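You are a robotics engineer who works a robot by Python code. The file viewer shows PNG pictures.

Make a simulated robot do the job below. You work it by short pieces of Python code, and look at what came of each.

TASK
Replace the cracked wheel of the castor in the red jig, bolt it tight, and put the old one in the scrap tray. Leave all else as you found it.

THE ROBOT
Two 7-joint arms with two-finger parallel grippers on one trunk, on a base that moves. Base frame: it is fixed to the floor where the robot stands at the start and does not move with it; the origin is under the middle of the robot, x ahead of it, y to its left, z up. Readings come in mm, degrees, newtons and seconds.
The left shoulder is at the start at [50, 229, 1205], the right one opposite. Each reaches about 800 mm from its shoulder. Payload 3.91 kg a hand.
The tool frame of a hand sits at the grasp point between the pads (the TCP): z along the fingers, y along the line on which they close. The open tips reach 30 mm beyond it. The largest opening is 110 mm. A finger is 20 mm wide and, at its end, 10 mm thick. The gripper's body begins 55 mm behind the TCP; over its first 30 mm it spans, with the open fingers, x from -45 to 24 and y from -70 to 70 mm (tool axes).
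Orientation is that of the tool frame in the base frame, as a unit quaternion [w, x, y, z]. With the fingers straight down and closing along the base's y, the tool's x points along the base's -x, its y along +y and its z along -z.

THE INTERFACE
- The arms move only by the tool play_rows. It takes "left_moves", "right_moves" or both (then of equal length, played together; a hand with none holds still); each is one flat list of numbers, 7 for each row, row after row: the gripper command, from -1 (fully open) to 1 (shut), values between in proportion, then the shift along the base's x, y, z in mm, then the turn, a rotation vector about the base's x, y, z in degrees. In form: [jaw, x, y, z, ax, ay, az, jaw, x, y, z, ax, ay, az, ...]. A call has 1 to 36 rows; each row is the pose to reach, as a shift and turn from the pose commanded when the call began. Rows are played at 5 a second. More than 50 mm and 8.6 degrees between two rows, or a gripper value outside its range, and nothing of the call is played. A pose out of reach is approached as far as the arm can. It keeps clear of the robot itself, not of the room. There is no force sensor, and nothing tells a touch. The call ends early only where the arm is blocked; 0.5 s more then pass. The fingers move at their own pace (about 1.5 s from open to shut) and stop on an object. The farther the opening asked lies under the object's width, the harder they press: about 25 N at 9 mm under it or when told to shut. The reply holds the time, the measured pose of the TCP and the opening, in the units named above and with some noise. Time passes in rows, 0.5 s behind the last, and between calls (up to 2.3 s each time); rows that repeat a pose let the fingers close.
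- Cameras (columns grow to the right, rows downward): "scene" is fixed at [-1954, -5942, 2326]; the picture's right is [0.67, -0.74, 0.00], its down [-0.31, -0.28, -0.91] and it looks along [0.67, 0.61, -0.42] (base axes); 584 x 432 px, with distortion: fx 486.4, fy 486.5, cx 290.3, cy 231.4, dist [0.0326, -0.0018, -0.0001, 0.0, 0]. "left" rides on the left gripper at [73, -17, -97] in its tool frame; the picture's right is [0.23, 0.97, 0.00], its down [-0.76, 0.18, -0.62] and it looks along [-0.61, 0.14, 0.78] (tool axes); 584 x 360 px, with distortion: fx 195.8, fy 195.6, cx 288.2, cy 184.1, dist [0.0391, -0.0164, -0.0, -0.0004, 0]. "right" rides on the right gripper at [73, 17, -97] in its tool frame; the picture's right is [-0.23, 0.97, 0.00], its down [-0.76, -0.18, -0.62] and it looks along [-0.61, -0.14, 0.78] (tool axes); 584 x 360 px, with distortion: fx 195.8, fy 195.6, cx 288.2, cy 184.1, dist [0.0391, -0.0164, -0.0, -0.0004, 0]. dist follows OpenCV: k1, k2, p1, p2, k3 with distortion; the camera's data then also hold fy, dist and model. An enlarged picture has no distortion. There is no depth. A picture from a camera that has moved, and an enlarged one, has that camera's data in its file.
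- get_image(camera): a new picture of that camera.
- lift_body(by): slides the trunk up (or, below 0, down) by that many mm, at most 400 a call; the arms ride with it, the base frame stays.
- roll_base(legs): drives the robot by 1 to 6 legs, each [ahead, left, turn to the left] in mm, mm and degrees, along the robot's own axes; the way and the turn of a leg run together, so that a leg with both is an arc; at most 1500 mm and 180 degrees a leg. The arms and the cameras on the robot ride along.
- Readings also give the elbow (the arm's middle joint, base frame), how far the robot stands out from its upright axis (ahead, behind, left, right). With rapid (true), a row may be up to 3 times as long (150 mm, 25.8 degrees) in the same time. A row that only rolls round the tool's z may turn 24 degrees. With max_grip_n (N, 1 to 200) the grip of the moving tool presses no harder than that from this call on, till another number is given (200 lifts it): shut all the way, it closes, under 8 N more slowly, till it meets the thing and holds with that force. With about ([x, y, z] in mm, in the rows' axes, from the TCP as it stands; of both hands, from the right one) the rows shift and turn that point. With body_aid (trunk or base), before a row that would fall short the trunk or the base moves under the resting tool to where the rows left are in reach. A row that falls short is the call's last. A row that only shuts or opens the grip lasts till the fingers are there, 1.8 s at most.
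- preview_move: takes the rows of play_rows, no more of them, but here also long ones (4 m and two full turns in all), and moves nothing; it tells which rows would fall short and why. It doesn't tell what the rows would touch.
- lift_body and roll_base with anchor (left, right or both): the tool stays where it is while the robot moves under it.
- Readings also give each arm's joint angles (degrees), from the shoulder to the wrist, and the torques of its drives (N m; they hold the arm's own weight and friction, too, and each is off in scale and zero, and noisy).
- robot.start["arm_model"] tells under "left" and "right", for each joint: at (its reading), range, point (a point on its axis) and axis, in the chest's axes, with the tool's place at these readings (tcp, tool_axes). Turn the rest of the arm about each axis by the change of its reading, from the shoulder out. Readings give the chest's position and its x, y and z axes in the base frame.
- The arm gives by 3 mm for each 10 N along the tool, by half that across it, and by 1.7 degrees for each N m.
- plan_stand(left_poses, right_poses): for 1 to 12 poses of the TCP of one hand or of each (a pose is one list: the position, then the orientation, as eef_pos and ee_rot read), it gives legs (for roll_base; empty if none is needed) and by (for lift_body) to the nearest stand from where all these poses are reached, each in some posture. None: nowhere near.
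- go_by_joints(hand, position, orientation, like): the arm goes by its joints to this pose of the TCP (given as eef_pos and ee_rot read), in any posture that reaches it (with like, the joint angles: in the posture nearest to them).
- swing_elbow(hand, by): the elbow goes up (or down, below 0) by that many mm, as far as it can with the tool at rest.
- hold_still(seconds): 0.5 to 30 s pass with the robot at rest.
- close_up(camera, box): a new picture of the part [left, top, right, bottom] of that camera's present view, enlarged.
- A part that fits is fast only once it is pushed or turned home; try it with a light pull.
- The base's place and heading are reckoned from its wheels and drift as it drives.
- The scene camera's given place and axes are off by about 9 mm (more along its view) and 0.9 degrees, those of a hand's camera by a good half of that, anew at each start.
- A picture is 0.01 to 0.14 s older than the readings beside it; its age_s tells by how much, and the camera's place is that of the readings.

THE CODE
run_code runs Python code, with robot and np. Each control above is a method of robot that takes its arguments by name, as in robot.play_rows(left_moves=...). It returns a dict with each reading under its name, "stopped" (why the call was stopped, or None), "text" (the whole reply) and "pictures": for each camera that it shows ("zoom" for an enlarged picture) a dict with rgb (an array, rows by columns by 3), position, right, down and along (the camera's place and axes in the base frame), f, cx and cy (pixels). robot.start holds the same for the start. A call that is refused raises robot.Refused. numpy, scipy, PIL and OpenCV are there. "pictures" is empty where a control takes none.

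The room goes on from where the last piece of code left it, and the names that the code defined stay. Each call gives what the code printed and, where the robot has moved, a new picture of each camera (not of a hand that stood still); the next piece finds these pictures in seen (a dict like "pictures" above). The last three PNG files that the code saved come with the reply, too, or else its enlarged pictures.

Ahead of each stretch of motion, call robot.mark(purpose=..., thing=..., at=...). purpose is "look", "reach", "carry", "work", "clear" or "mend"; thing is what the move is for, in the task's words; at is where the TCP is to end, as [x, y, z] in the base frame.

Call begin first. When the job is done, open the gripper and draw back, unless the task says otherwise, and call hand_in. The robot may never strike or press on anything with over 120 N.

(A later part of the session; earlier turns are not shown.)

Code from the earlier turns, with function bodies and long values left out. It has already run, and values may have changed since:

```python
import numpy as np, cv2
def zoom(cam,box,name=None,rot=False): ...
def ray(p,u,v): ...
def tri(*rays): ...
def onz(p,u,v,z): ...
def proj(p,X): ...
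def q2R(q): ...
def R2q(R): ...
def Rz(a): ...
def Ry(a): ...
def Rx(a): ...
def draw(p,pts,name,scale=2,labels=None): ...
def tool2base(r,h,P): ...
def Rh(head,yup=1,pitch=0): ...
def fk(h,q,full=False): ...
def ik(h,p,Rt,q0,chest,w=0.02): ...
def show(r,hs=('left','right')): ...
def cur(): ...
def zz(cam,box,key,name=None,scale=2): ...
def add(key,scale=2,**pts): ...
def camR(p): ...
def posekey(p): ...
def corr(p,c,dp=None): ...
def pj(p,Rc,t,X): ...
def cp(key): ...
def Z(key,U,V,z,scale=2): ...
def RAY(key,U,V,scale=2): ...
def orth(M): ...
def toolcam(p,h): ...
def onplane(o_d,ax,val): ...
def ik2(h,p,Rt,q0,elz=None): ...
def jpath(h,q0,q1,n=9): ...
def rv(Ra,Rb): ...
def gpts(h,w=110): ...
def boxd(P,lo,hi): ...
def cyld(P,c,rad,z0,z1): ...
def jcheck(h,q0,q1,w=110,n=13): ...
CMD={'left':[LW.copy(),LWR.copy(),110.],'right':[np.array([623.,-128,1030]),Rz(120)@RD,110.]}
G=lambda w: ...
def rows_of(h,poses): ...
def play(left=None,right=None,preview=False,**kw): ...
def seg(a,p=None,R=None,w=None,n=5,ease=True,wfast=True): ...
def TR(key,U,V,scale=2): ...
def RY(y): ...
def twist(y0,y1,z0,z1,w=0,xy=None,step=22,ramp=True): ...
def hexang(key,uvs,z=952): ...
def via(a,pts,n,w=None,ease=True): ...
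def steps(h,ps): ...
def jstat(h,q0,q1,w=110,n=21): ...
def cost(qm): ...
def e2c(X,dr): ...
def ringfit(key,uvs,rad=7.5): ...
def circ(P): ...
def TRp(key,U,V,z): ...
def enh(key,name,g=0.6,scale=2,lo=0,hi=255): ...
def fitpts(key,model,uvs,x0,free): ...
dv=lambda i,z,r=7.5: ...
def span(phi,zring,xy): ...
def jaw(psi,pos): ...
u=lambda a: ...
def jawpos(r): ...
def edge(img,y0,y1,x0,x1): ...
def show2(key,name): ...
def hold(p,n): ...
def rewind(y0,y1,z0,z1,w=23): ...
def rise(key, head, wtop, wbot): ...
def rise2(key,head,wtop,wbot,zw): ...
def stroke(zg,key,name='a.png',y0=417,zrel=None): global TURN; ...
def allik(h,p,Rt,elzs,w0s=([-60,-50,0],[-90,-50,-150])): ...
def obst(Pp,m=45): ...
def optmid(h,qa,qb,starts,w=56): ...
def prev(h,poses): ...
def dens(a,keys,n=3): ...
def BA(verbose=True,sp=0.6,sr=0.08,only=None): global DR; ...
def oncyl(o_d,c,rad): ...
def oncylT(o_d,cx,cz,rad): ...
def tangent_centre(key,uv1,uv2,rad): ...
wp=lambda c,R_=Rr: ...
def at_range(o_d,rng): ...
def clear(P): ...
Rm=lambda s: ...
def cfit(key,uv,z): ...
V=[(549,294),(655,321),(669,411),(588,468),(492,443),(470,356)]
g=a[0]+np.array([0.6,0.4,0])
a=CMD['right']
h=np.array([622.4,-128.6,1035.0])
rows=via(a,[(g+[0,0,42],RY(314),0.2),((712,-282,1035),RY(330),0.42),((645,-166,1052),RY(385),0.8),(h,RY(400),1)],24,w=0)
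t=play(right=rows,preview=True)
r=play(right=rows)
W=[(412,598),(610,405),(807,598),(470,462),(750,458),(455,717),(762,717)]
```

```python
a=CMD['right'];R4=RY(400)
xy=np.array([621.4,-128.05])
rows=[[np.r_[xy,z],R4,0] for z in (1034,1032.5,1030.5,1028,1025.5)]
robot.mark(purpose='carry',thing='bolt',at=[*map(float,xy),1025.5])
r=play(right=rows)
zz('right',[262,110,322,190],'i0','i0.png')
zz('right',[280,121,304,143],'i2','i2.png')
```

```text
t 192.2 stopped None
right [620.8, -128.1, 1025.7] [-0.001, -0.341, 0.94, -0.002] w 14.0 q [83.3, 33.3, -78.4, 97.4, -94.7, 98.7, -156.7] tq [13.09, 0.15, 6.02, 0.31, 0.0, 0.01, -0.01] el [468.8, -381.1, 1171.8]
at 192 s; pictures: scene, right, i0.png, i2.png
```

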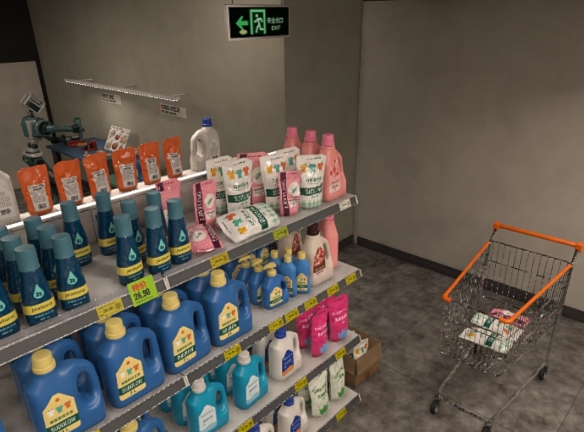

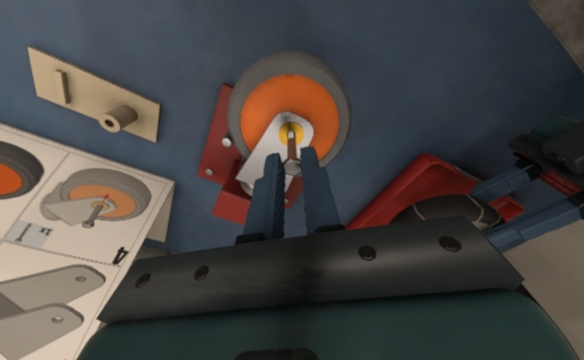

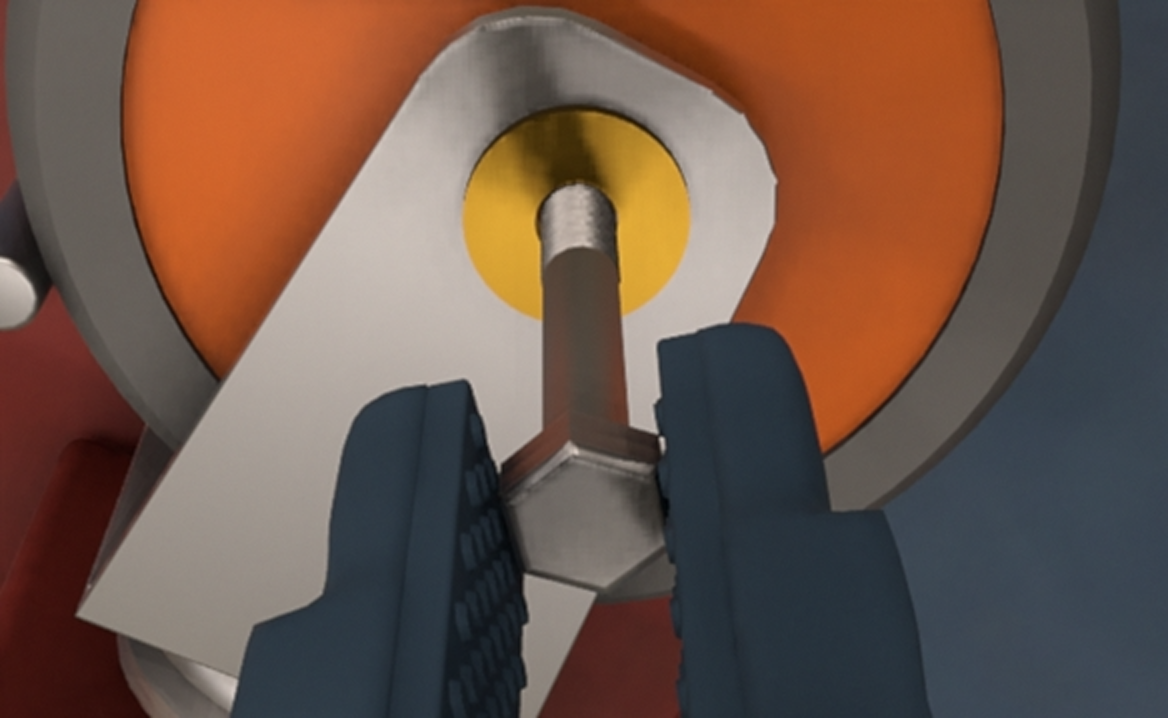

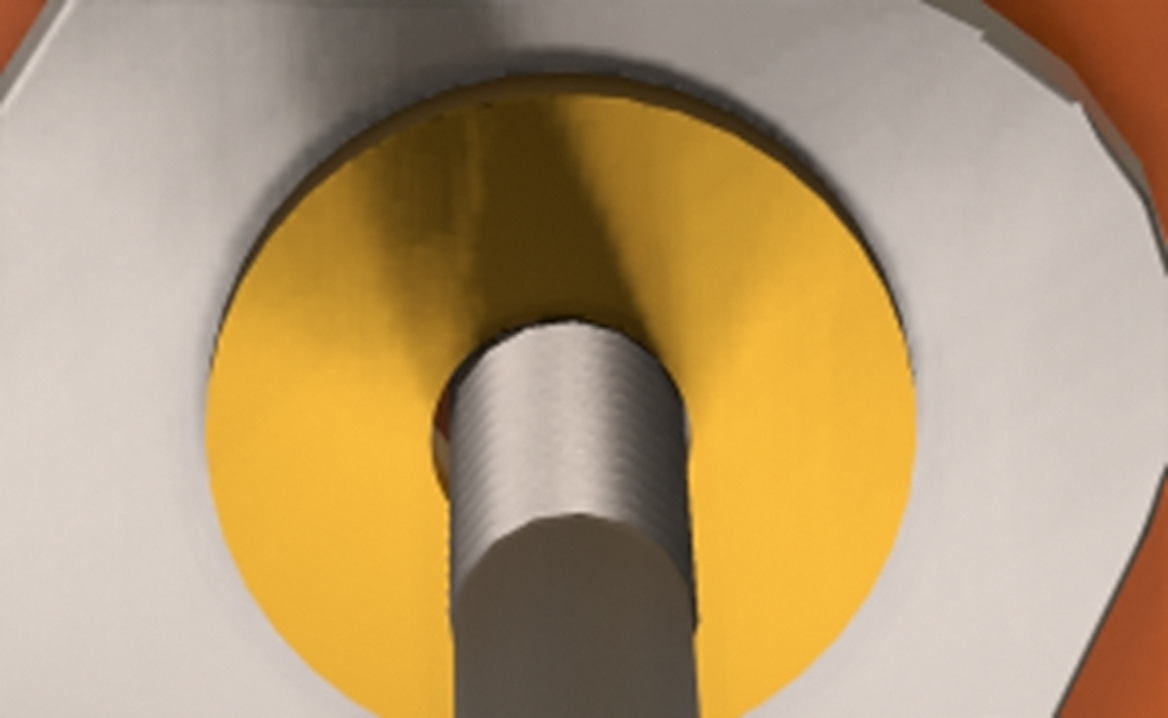

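```python
xy=np.array([622.0,-128.8])
rows=[[np.r_[xy,z],R4,0] for z in (1024.5,1023,1021.5,1020,1018,1016)]
robot.mark(purpose='carry',thing='bolt',at=[*map(float,xy),1016.])
r=play(right=rows)
zz('right',[262,110,322,190],'i3','i3.png')
zz('right',[280,124,304,146],'i4','i4.png')
```

```text
t 193.8 stopped None
right [620.3, -128.9, 1015.0] [-0.001, -0.341, 0.94, -0.002] w 14.0 q [82.3, 33.6, -78.9, 97.4, -95.6, 97.7, -157.0] tq [13.22, 0.14, 6.09, 0.33, -0.01, 0.12, -0.05] el [464.5, -387.5, 1168.0]
at 194 s; pictures: scene, right, i3.png, i4.png
```

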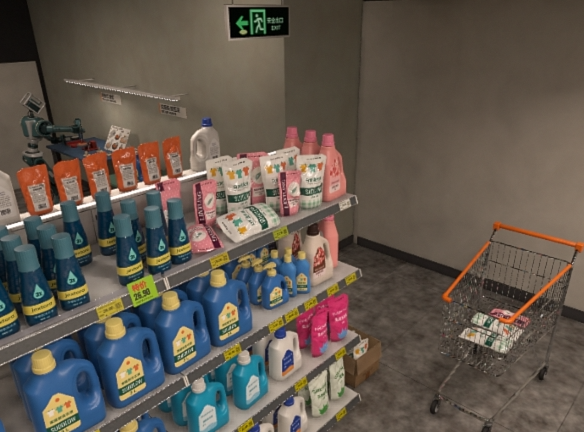

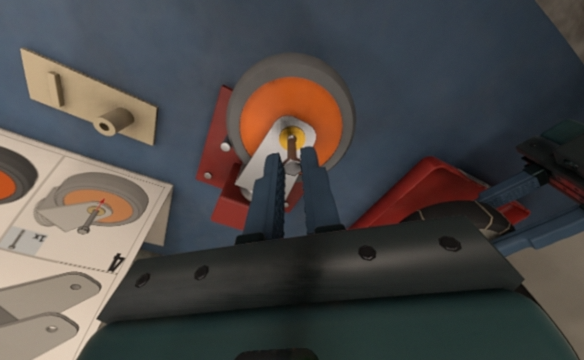

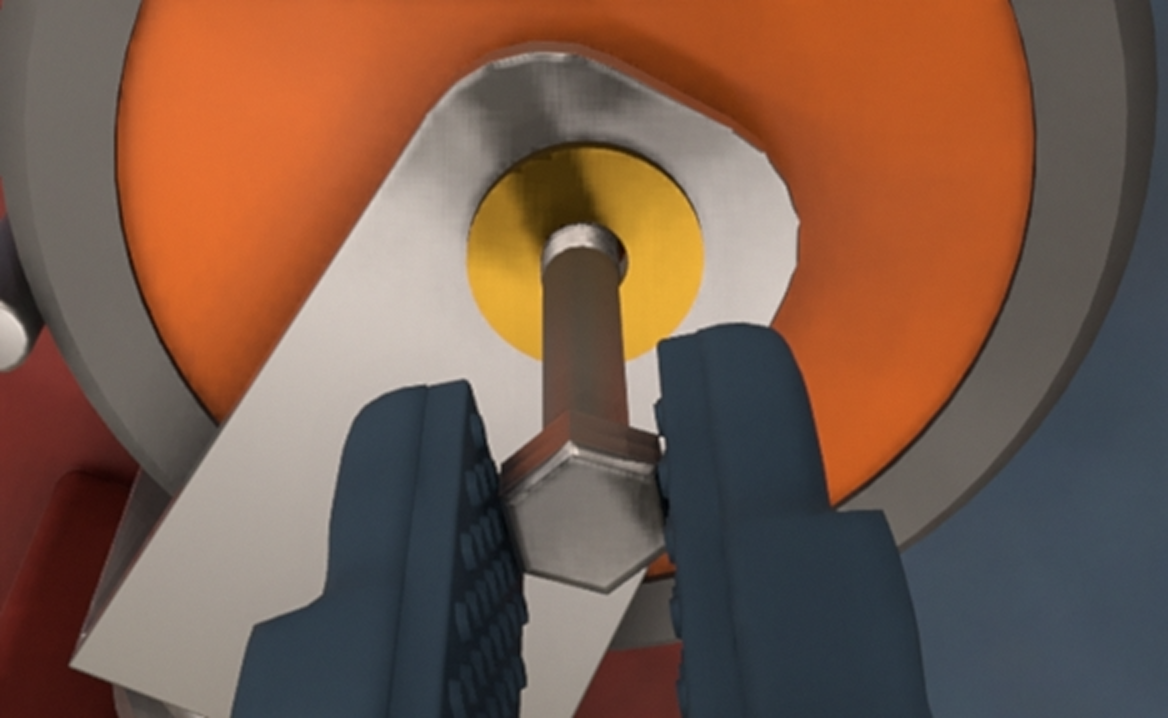

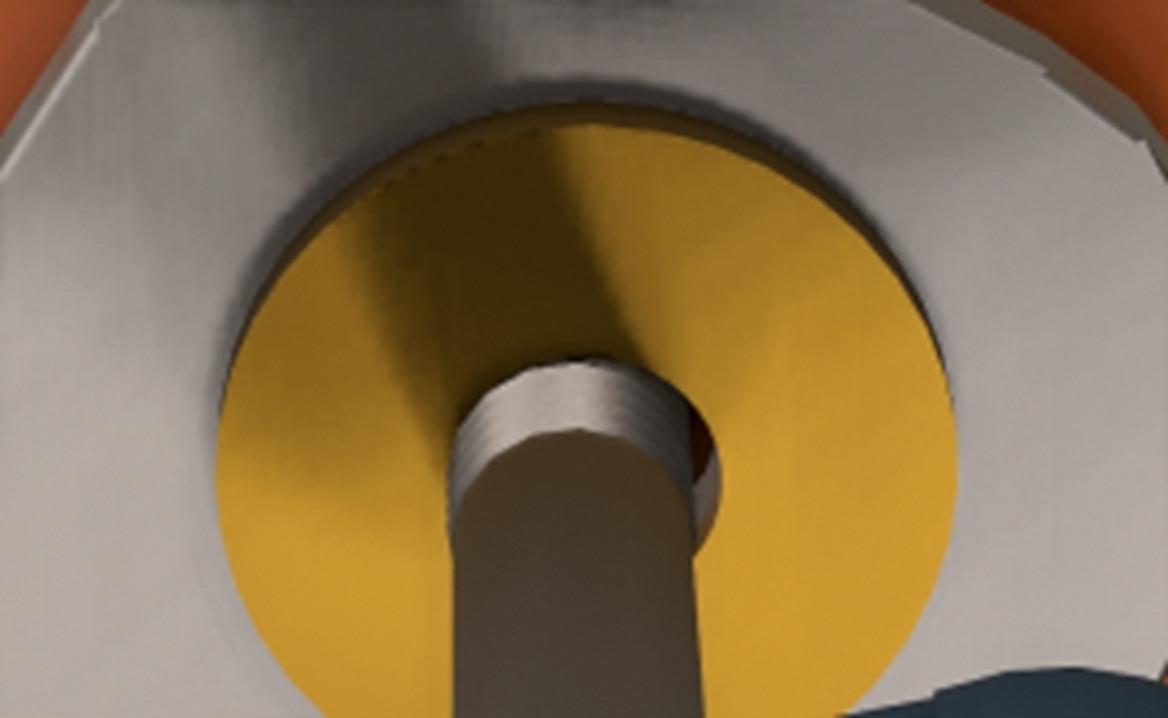

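```python
xy=np.array([621.9,-128.2])
rows=[[np.r_[xy,z],R4,0] for z in (1013,1007,1000,993,988,985,983,981.5,980,978.5)]
robot.mark(purpose='carry',thing='bolt',at=[*map(float,xy),978.5])
r=play(right=rows)
zz('right',[262,125,322,190],'i5','i5.png')
```

```text
t 195.9 stopped None
right [620.9, -129.3, 978.9] [-0.002, -0.341, 0.94, -0.002] w 14.0 q [79.0, 33.5, -80.9, 96.9, -98.8, 94.2, -157.5] tq [12.61, 0.02, 5.86, 0.54, -0.21, -0.26, -0.03] el [464.9, -384.3, 1151.7]
at 196 s; pictures: scene, right, i5.png
```

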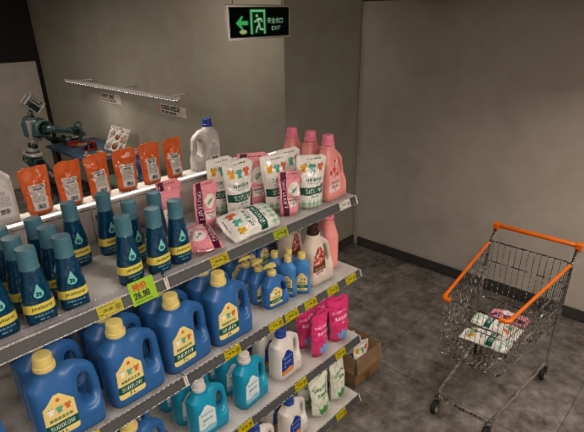

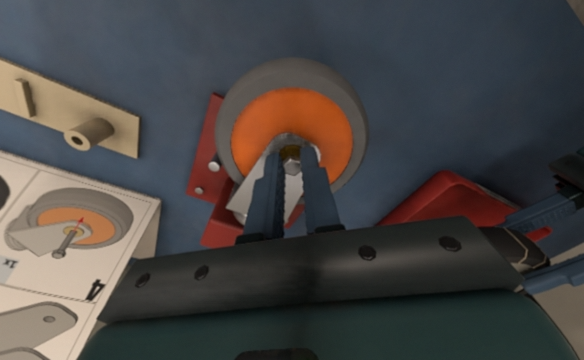

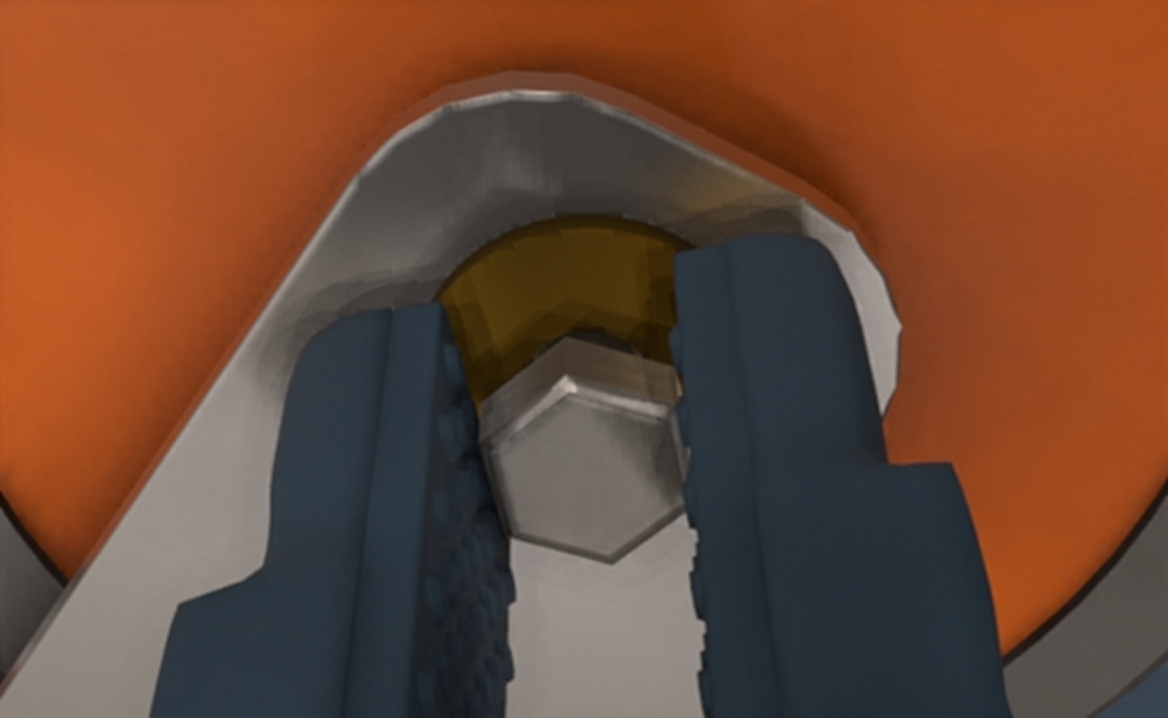

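```python
def gap(key,head,wedge,zh=None,xh=None):
    # head centre pixel & washer edge pixels -> tool z of washer top (bolt coaxial), given head's tool z
    hc=TRp(key,*head,zh)
    zs=np.arange(20,45,0.02)
    e=[np.mean([np.linalg.norm(TRp(key,*w,z)[:2]-hc[:2]) for w in wedge])-12 for z in zs]
    zw=zs[int(np.argmin(np.abs(e)))];return hc.round(2),round(zw,2),round(zw-zh,2)
for zh in (21,21.5,22): print(gap('i5',(589,468),[(585,224),(500,248),(660,234)],zh))
enh('i5','i5.png',0.6)
```

```text
(array([ 1.1e-01, -2.0e-02,  2.1e+01]), np.float64(31.26), np.float64(10.26))
(array([-0.21, -0.09, 21.5 ]), np.float64(31.92), np.float64(10.42))
(array([-0.53, -0.15, 22.  ]), np.float64(32.56), np.float64(10.56))
at 196 s; pictures: i5.png
```

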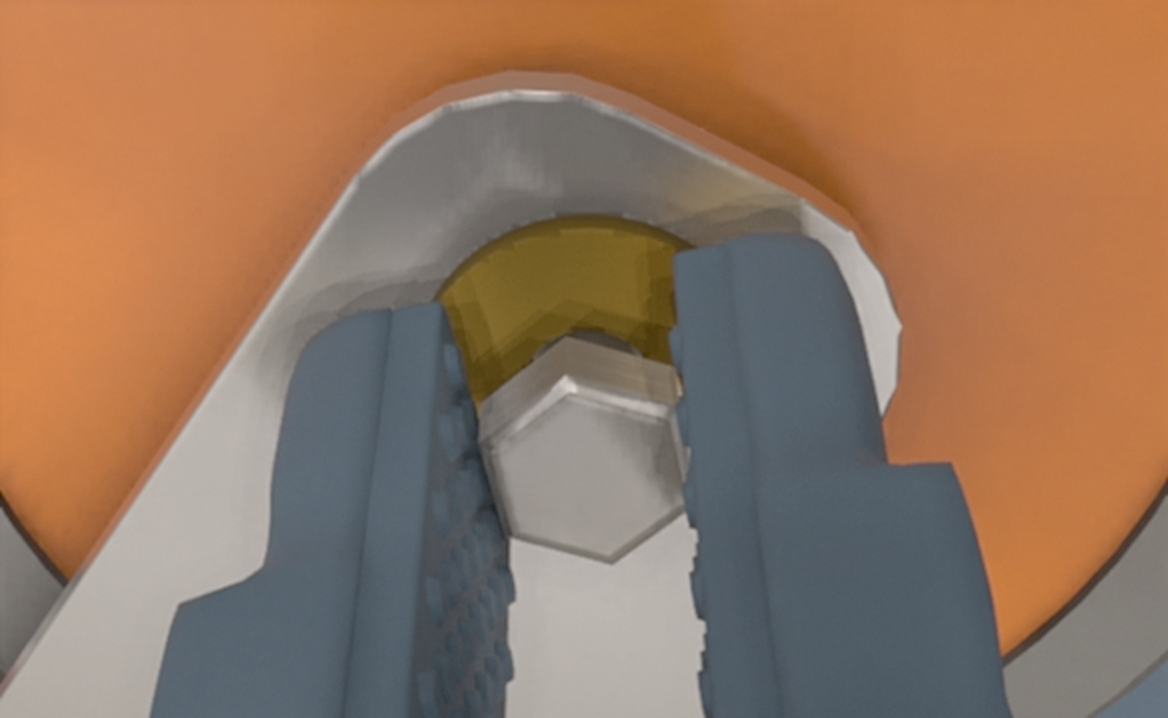

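```python
B=np.array([622.2,-128.2])
rows=[[np.r_[B,978.0],RY(400),0]]+twist(400,85,978.0,976.8,step=21)
robot.mark(purpose='work',thing='bolt',at=[*map(float,B),976.8])
r=play(right=rows)
zz('right',[262,125,322,190],'s1');enh('s1','s1.png',0.7)
```

```text
t 199.8 stopped None
right [622.0, -128.9, 977.9] [-0.001, -0.673, 0.74, -0.002] w 14.0 q [68.5, 31.1, -66.9, 97.0, -107.4, 103.2, 155.6] tq [11.84, 0.18, 5.27, 1.37, -0.1, 0.08, 0.06] el [460.1, -374.0, 1106.2]
at 200 s; pictures: scene, right, s1.png
```

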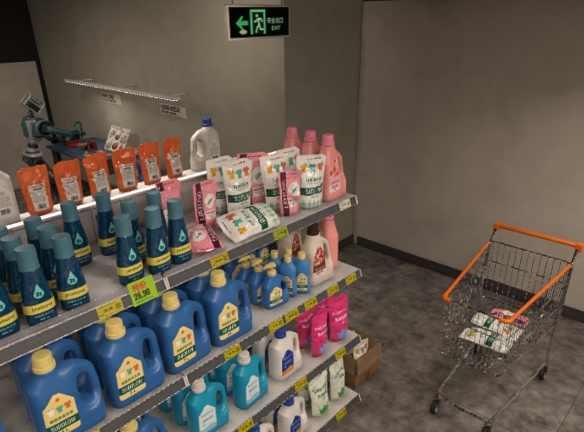

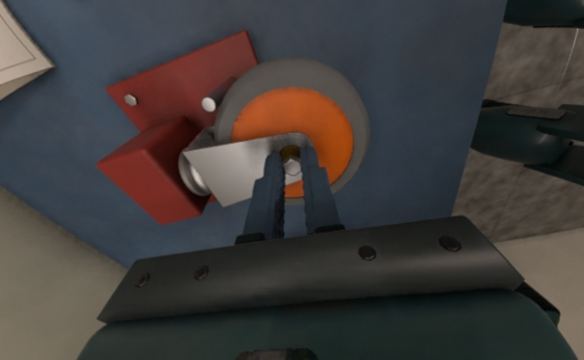

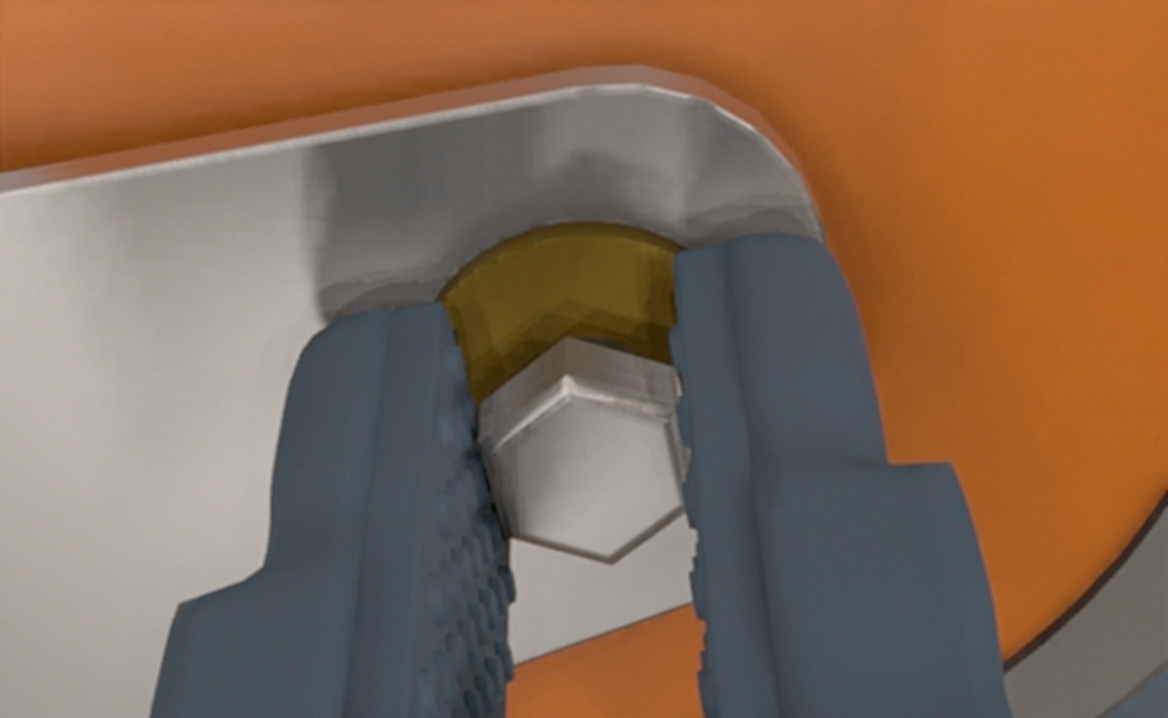

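```python
print(gap('s1',(589,468),[(585,231),(500,254),(660,242)],21.5))
def stroke(z0,z1,y0=385,y1=85,step=22):
    a=CMD['right']
    robot.mark(purpose='work',thing='bolt',at=[*map(float,B),z1])
    rows=rewind(85,y0,a[0][2],z0)+twist(y0,y1,z0,z1,step=step)
    assert len(rows)<=36,len(rows)
    return play(right=rows)
r=stroke(977.8,976.6)
zz('right',[262,125,322,190],'s2');enh('s2','s2.png',0.7)
```

```text
(array([-0.21, -0.09, 21.5 ]), np.float64(30.92), np.float64(9.42))
t 208.2 stopped None
right [621.3, -128.6, 976.7] [0.001, -0.674, 0.738, 0.001] w 13.6 q [68.8, 31.3, -67.4, 97.0, -106.9, 102.6, 155.4] tq [12.99, 0.27, 6.17, 1.43, -0.06, -0.08, -0.02] el [457.9, -375.2, 1108.1]
at 208 s; pictures: scene, s2.png
```

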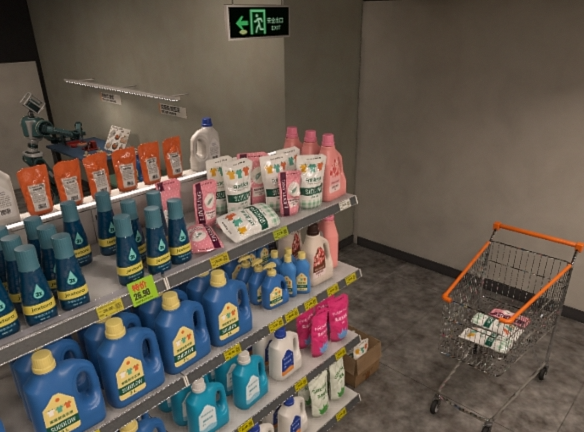

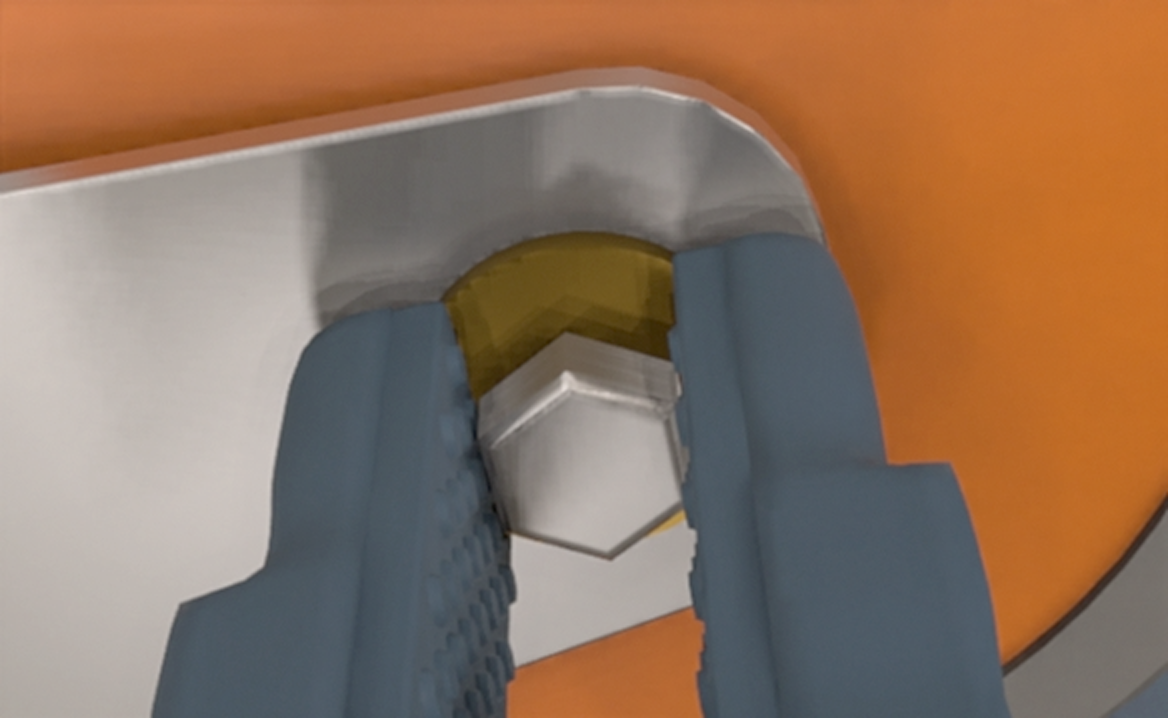

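```python
print(gap('s2',(588,464),[(585,240),(500,263),(660,251)],22))
r=stroke(977.6,976.5)
zz('right',[262,125,322,190],'s3');enh('s3','s3.png',0.7)
r=stroke(977.5,976.4)
zz('right',[262,125,322,190],'s4');enh('s4','s4.png',0.7)
```

```text
(array([-0.22, -0.15, 22.  ]), np.float64(29.72), np.float64(7.72))
t 216.6 stopped None
right [621.4, -128.1, 976.7] [0.0, -0.676, 0.737, 0.001] w 14.0 q [68.8, 31.2, -67.6, 96.8, -106.9, 102.5, 155.2] tq [12.47, 1.24, 5.54, 0.48, -0.44, 0.09, 0.12] el [457.4, -372.0, 1108.4]
t 225.0 stopped None
right [621.3, -128.5, 976.7] [0.0, -0.676, 0.737, 0.001] w 14.0 q [69.8, 31.5, -68.5, 96.9, -106.1, 102.0, 155.4] tq [13.53, 1.28, 6.25, 1.03, -0.54, 0.07, 0.06] el [458.1, -377.3, 1108.9]
at 225 s; pictures: scene, s3.png, s4.png
```

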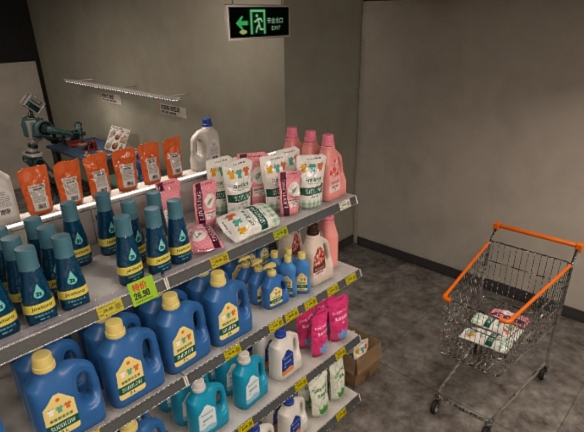

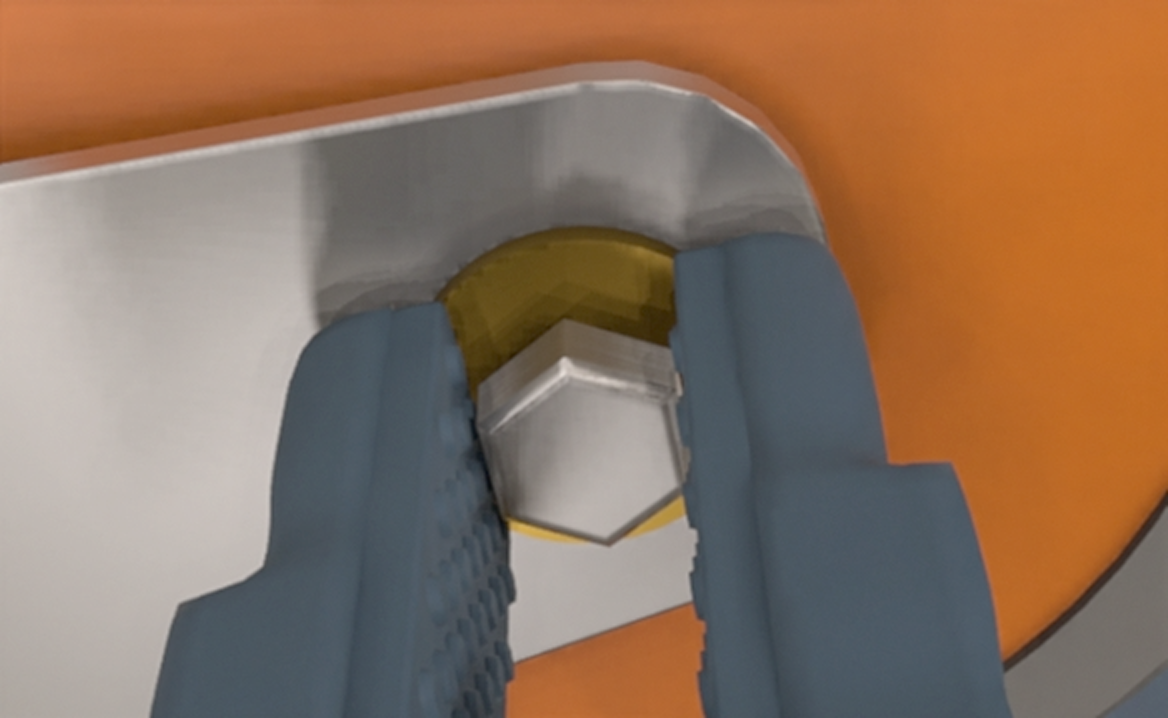

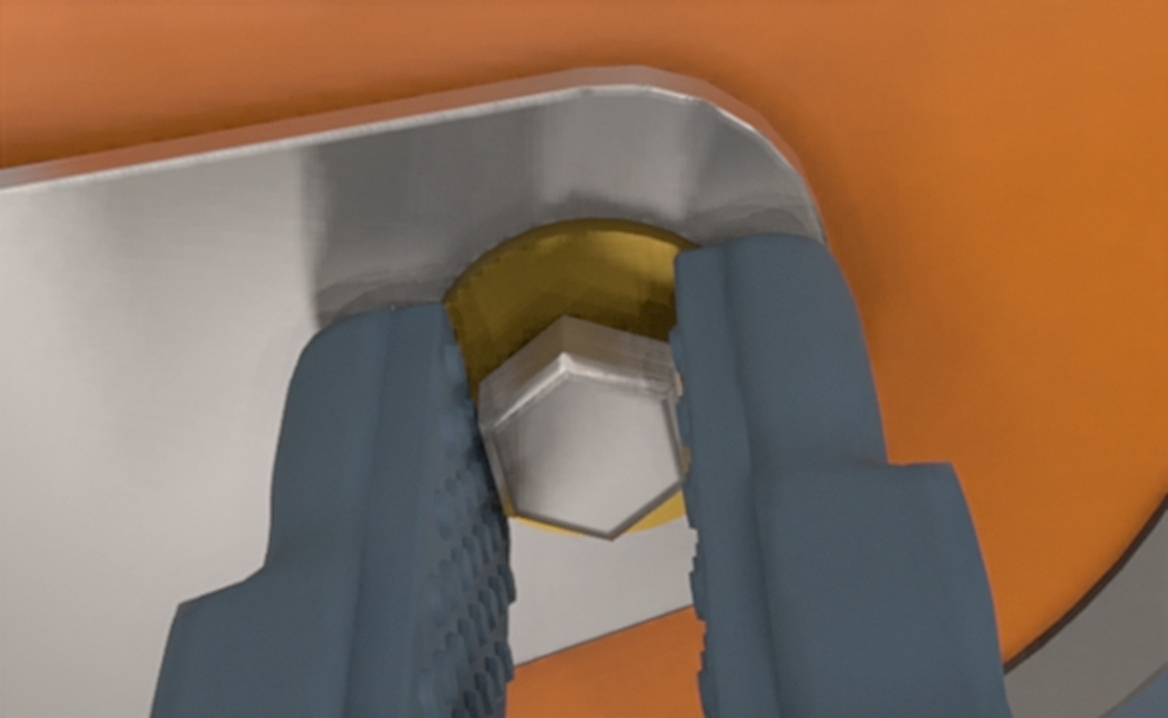

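```python
a=CMD['right']
robot.mark(purpose='work',thing='bolt',at=[*map(float,B),976.2])
rows=rewind(85,385,a[0][2],977.1)
ys=[375,355,333,311,289,267,245,225,207,192,180,170]
rows+=[[np.r_[B,977.1-0.8*(385-y)/215],RY(y),0] for y in ys]
r=play(right=rows)
zz('right',[262,125,322,190],'s5');enh('s5','s5.png',0.7)
```

```text
t 232.7 stopped None
right [620.8, -128.5, 976.7] [0.0, 0.996, -0.09, 0.0] w 13.8 q [73.7, 32.7, -74.3, 97.0, -102.8, 98.2, 71.8] tq [12.02, 0.41, 5.62, 0.75, -0.17, 0.12, 0.08] el [460.4, -381.3, 1130.5]
at 233 s; pictures: scene, right, s5.png
```

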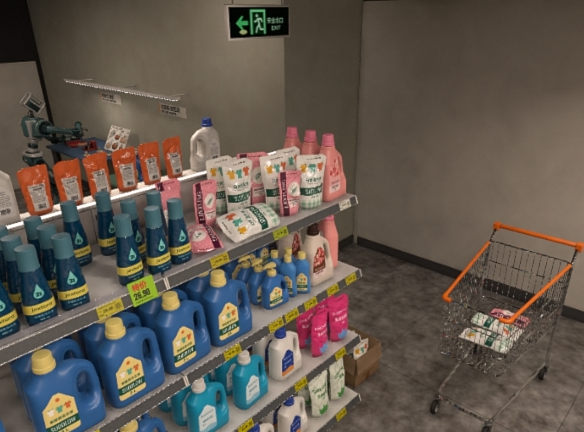

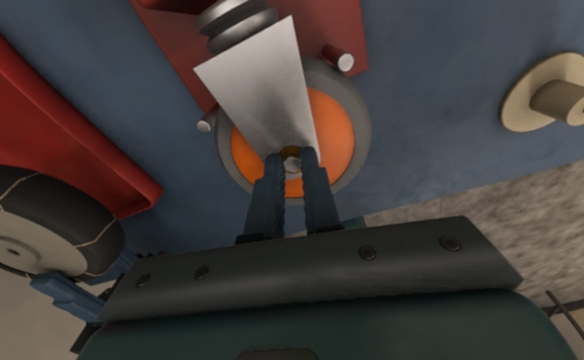

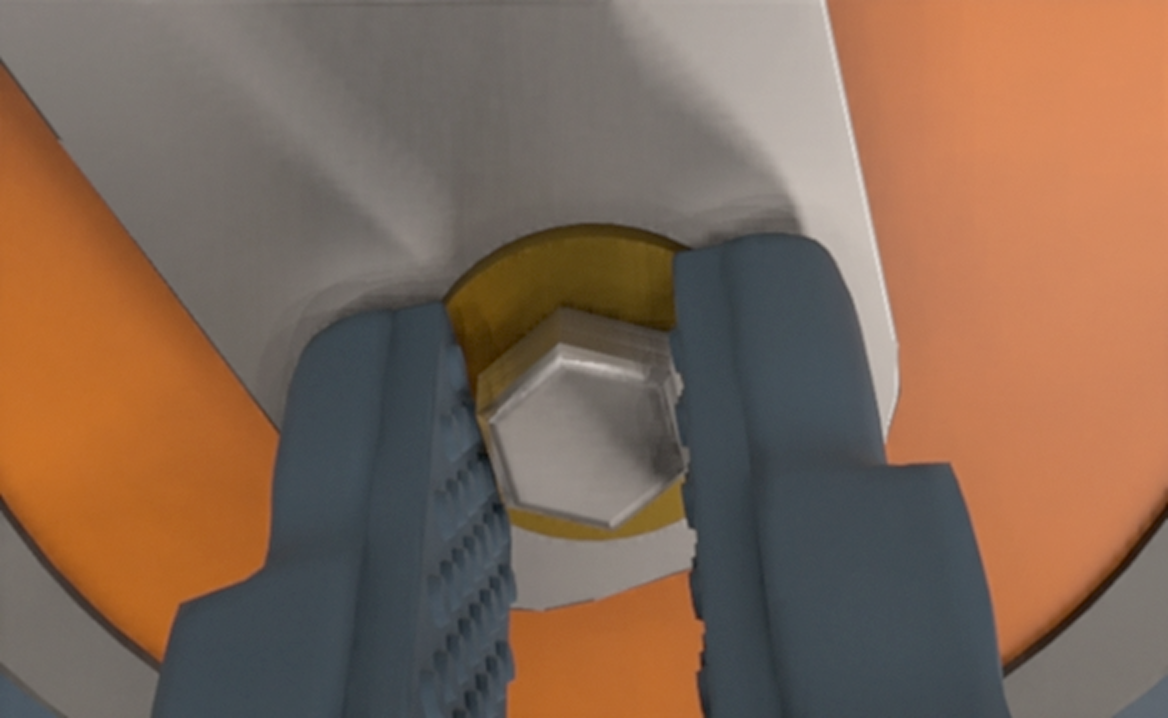

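```python
print(rise2('s5',(586,435),(575,233),(600,540),30.1))
print(hexang('s5',[(560,346),(668,370),(690,468),(611,528),(507,504),(478,416)],952))
robot.mark(purpose='work',thing='bolt',at=[*map(float,B),976.2])
rows=[[np.r_[B,976.2],RY(y),0] for y in np.linspace(164,104,11)]
r=play(right=rows)
zz('right',[262,125,322,190],'s6');enh('s6','s6.png',0.7)
```

```text
(array([ 0. ,  0. , 30.1]), np.float64(5.06))
(array([ 622.8, -127.8,  952. ]), np.float64(-8.8), array([7.2, 7.5, 7.2, 7.2, 7.3, 7.2]))
t 235.2 stopped None
right [621.2, -128.1, 976.7] [0.001, 0.787, -0.617, 0.0] w 13.7 q [70.2, 31.6, -69.5, 96.8, -105.7, 101.3, 136.7] tq [12.13, 1.27, 5.5, 0.98, -0.38, 0.07, 0.06] el [459.0, -375.6, 1113.7]
at 235 s; pictures: scene, right, s6.png
```

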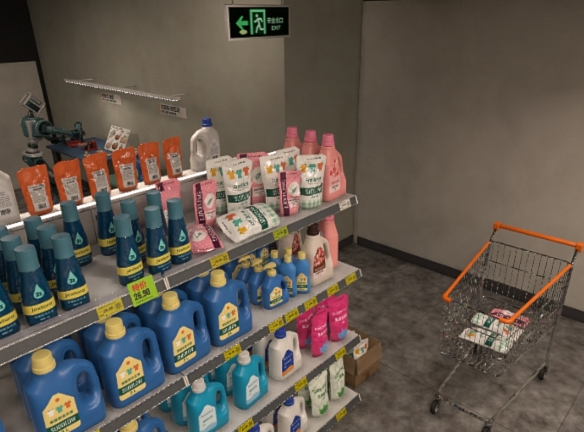

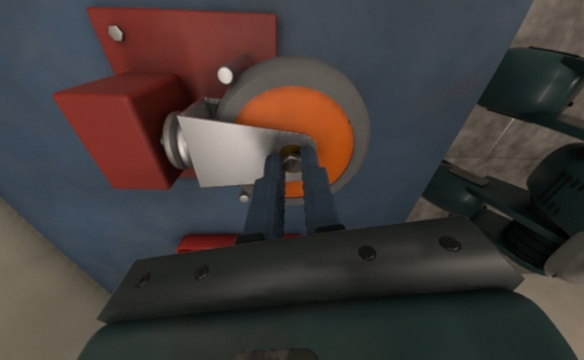

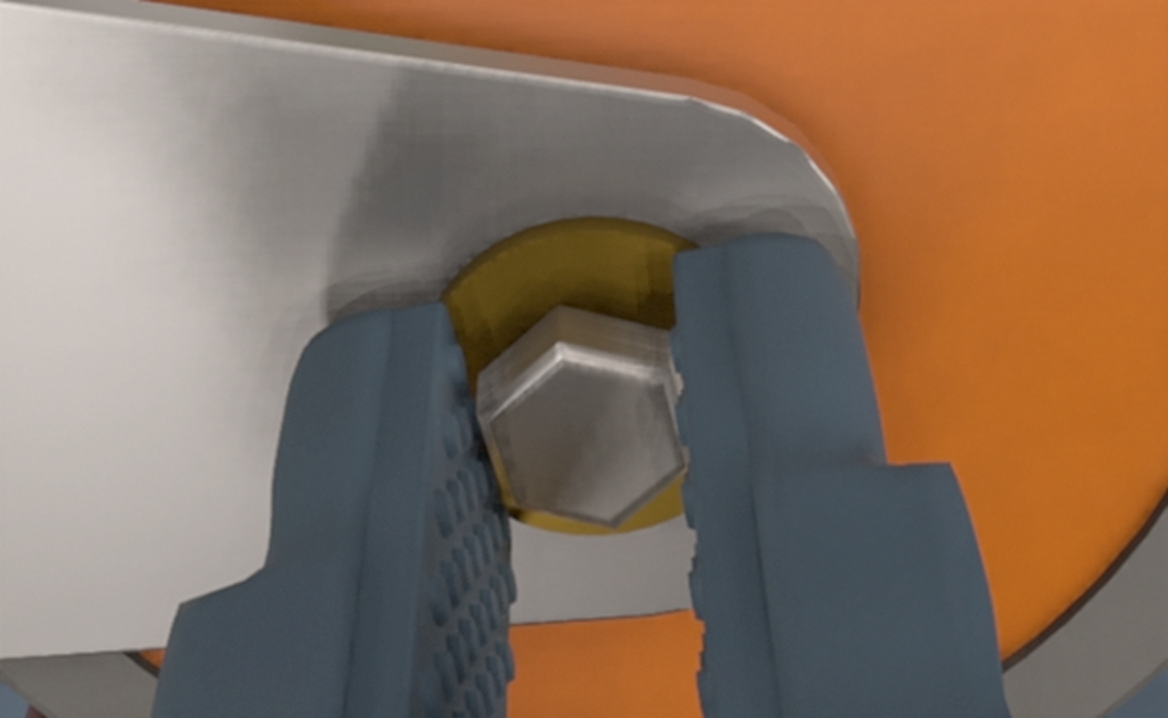

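```python
V6=[(560,344),(668,368),(690,462),(616,527),(507,506),(478,416)]
print(rise2('s6',(588,435),(575,227),(600,534),30.1),hexang('s6',V6,952))
robot.mark(purpose='work',thing='bolt',at=[*map(float,B),976.2])
rows=[[np.r_[B,976.2],RY(y),0] for y in np.linspace(99,79,5)]
r=play(right=rows)
zz('right',[262,125,322,190],'s7');enh('s7','s7.png',0.7)
```

```text
(array([ 0.5,  0.1, 30.1]), np.float64(5.8)) (array([ 621.3, -128.1,  952. ]), np.float64(-13.4), array([7.4, 7.5, 7.1, 7.4, 7.5, 7.4]))
t 236.5 stopped None
right [621.4, -128.1, 976.7] [0.0, -0.636, 0.772, 0.0] w 13.7 q [68.7, 31.1, -67.4, 96.8, -107.1, 102.7, 161.2] tq [11.77, 0.32, 5.26, 1.42, -0.01, 0.03, 0.09] el [457.7, -375.5, 1107.2]
at 236 s; pictures: scene, right, s7.png
```

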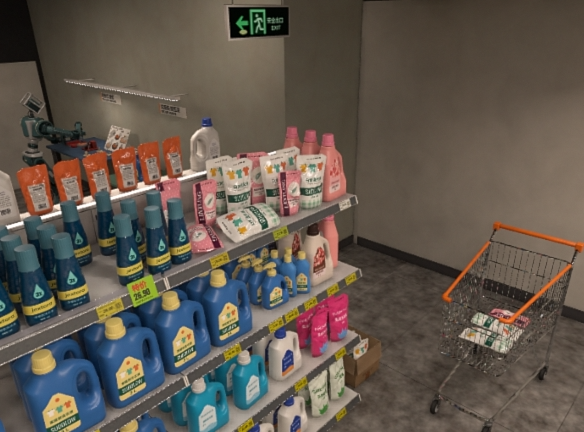

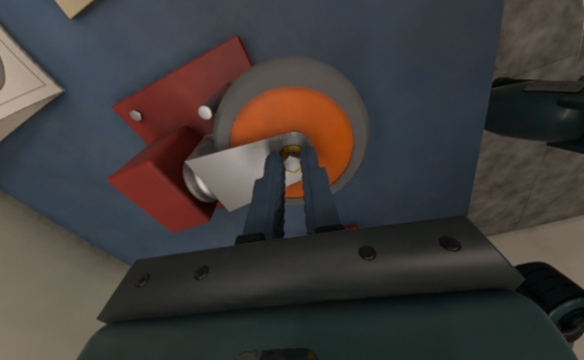

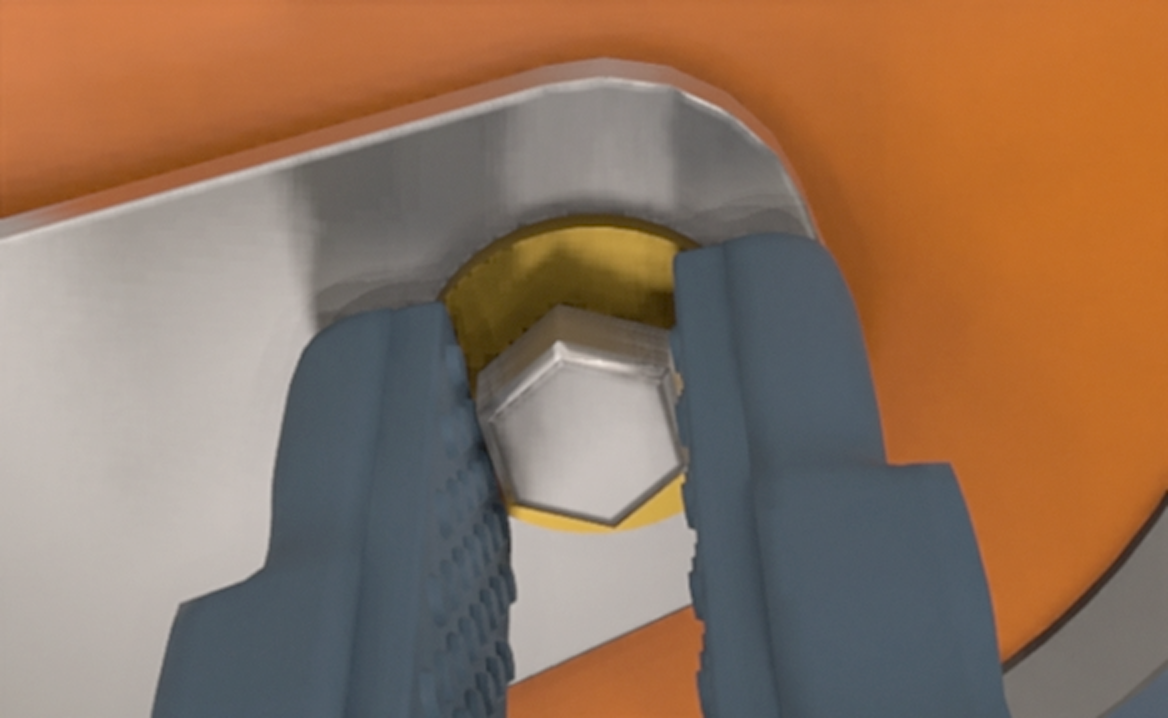

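```python
a=CMD['right']
robot.mark(purpose='work',thing='bolt',at=[*map(float,B),976.2])
rows=rewind(79,381,977.0,976.6)+[[np.r_[B,976.3],RY(381),0]]
ys=[376,369,361,353,345,337,329,321,313,305,297,291]
rows+=[[np.r_[B,976.2],RY(y),0] for y in ys]
print(len(rows))
r=play(right=rows)
zz('right',[262,125,322,190],'s8');enh('s8','s8.png',0.7)
```

```text
33
t 244.3 stopped None
right [621.3, -128.6, 976.7] [0.0, 0.569, 0.822, -0.001] w 13.7 q [78.1, 33.5, -80.7, 96.8, -99.5, 93.9, -48.5] tq [11.66, 0.14, 5.53, 0.68, -0.06, -0.02, 0.05] el [462.9, -383.8, 1149.3]
at 244 s; pictures: scene, right, s8.png
```

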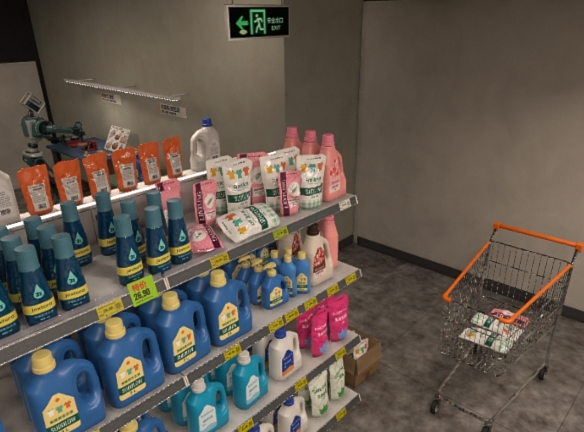

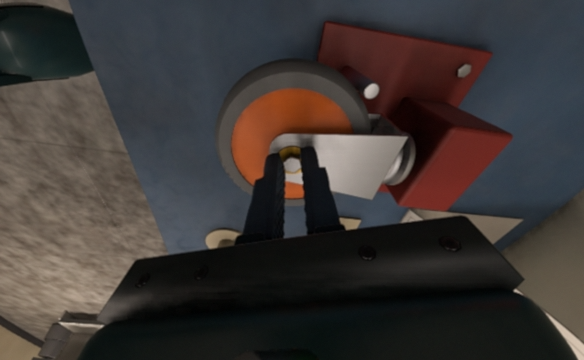

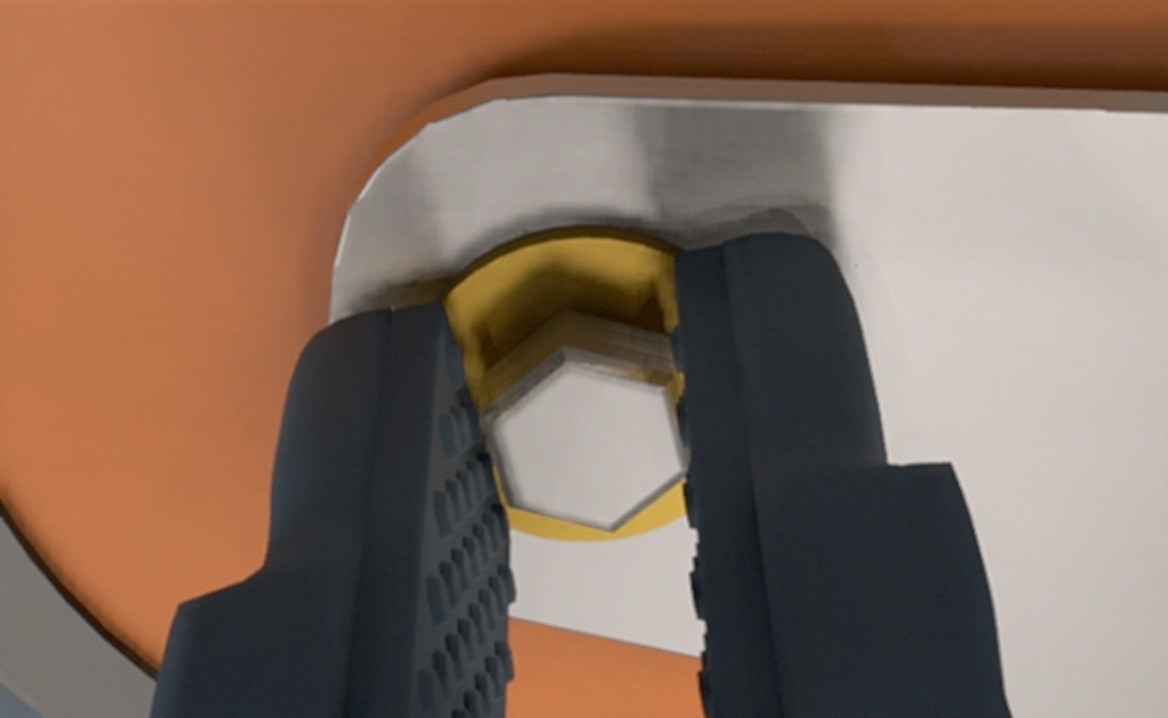

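```python
robot.mark(purpose='work',thing='bolt',at=[*map(float,B),976.2])
ys=[286,279,271,263,255,247,239,231,223,215,207,201]
rows=[[np.r_[B,976.2],RY(y),0] for y in ys]
r=play(right=rows)
zz('right',[262,125,322,190],'s9');enh('s9','s9.png',0.7)
```

```text
t 247.0 stopped None
right [621.4, -128.6, 976.7] [0.0, 0.984, 0.179, -0.001] w 13.7 q [74.4, 32.7, -75.6, 96.7, -102.4, 97.3, 40.9] tq [12.89, -0.89, 6.58, 1.63, 0.12, -0.48, 0.08] el [461.6, -380.5, 1133.1]
at 247 s; pictures: scene, right, s9.png
```

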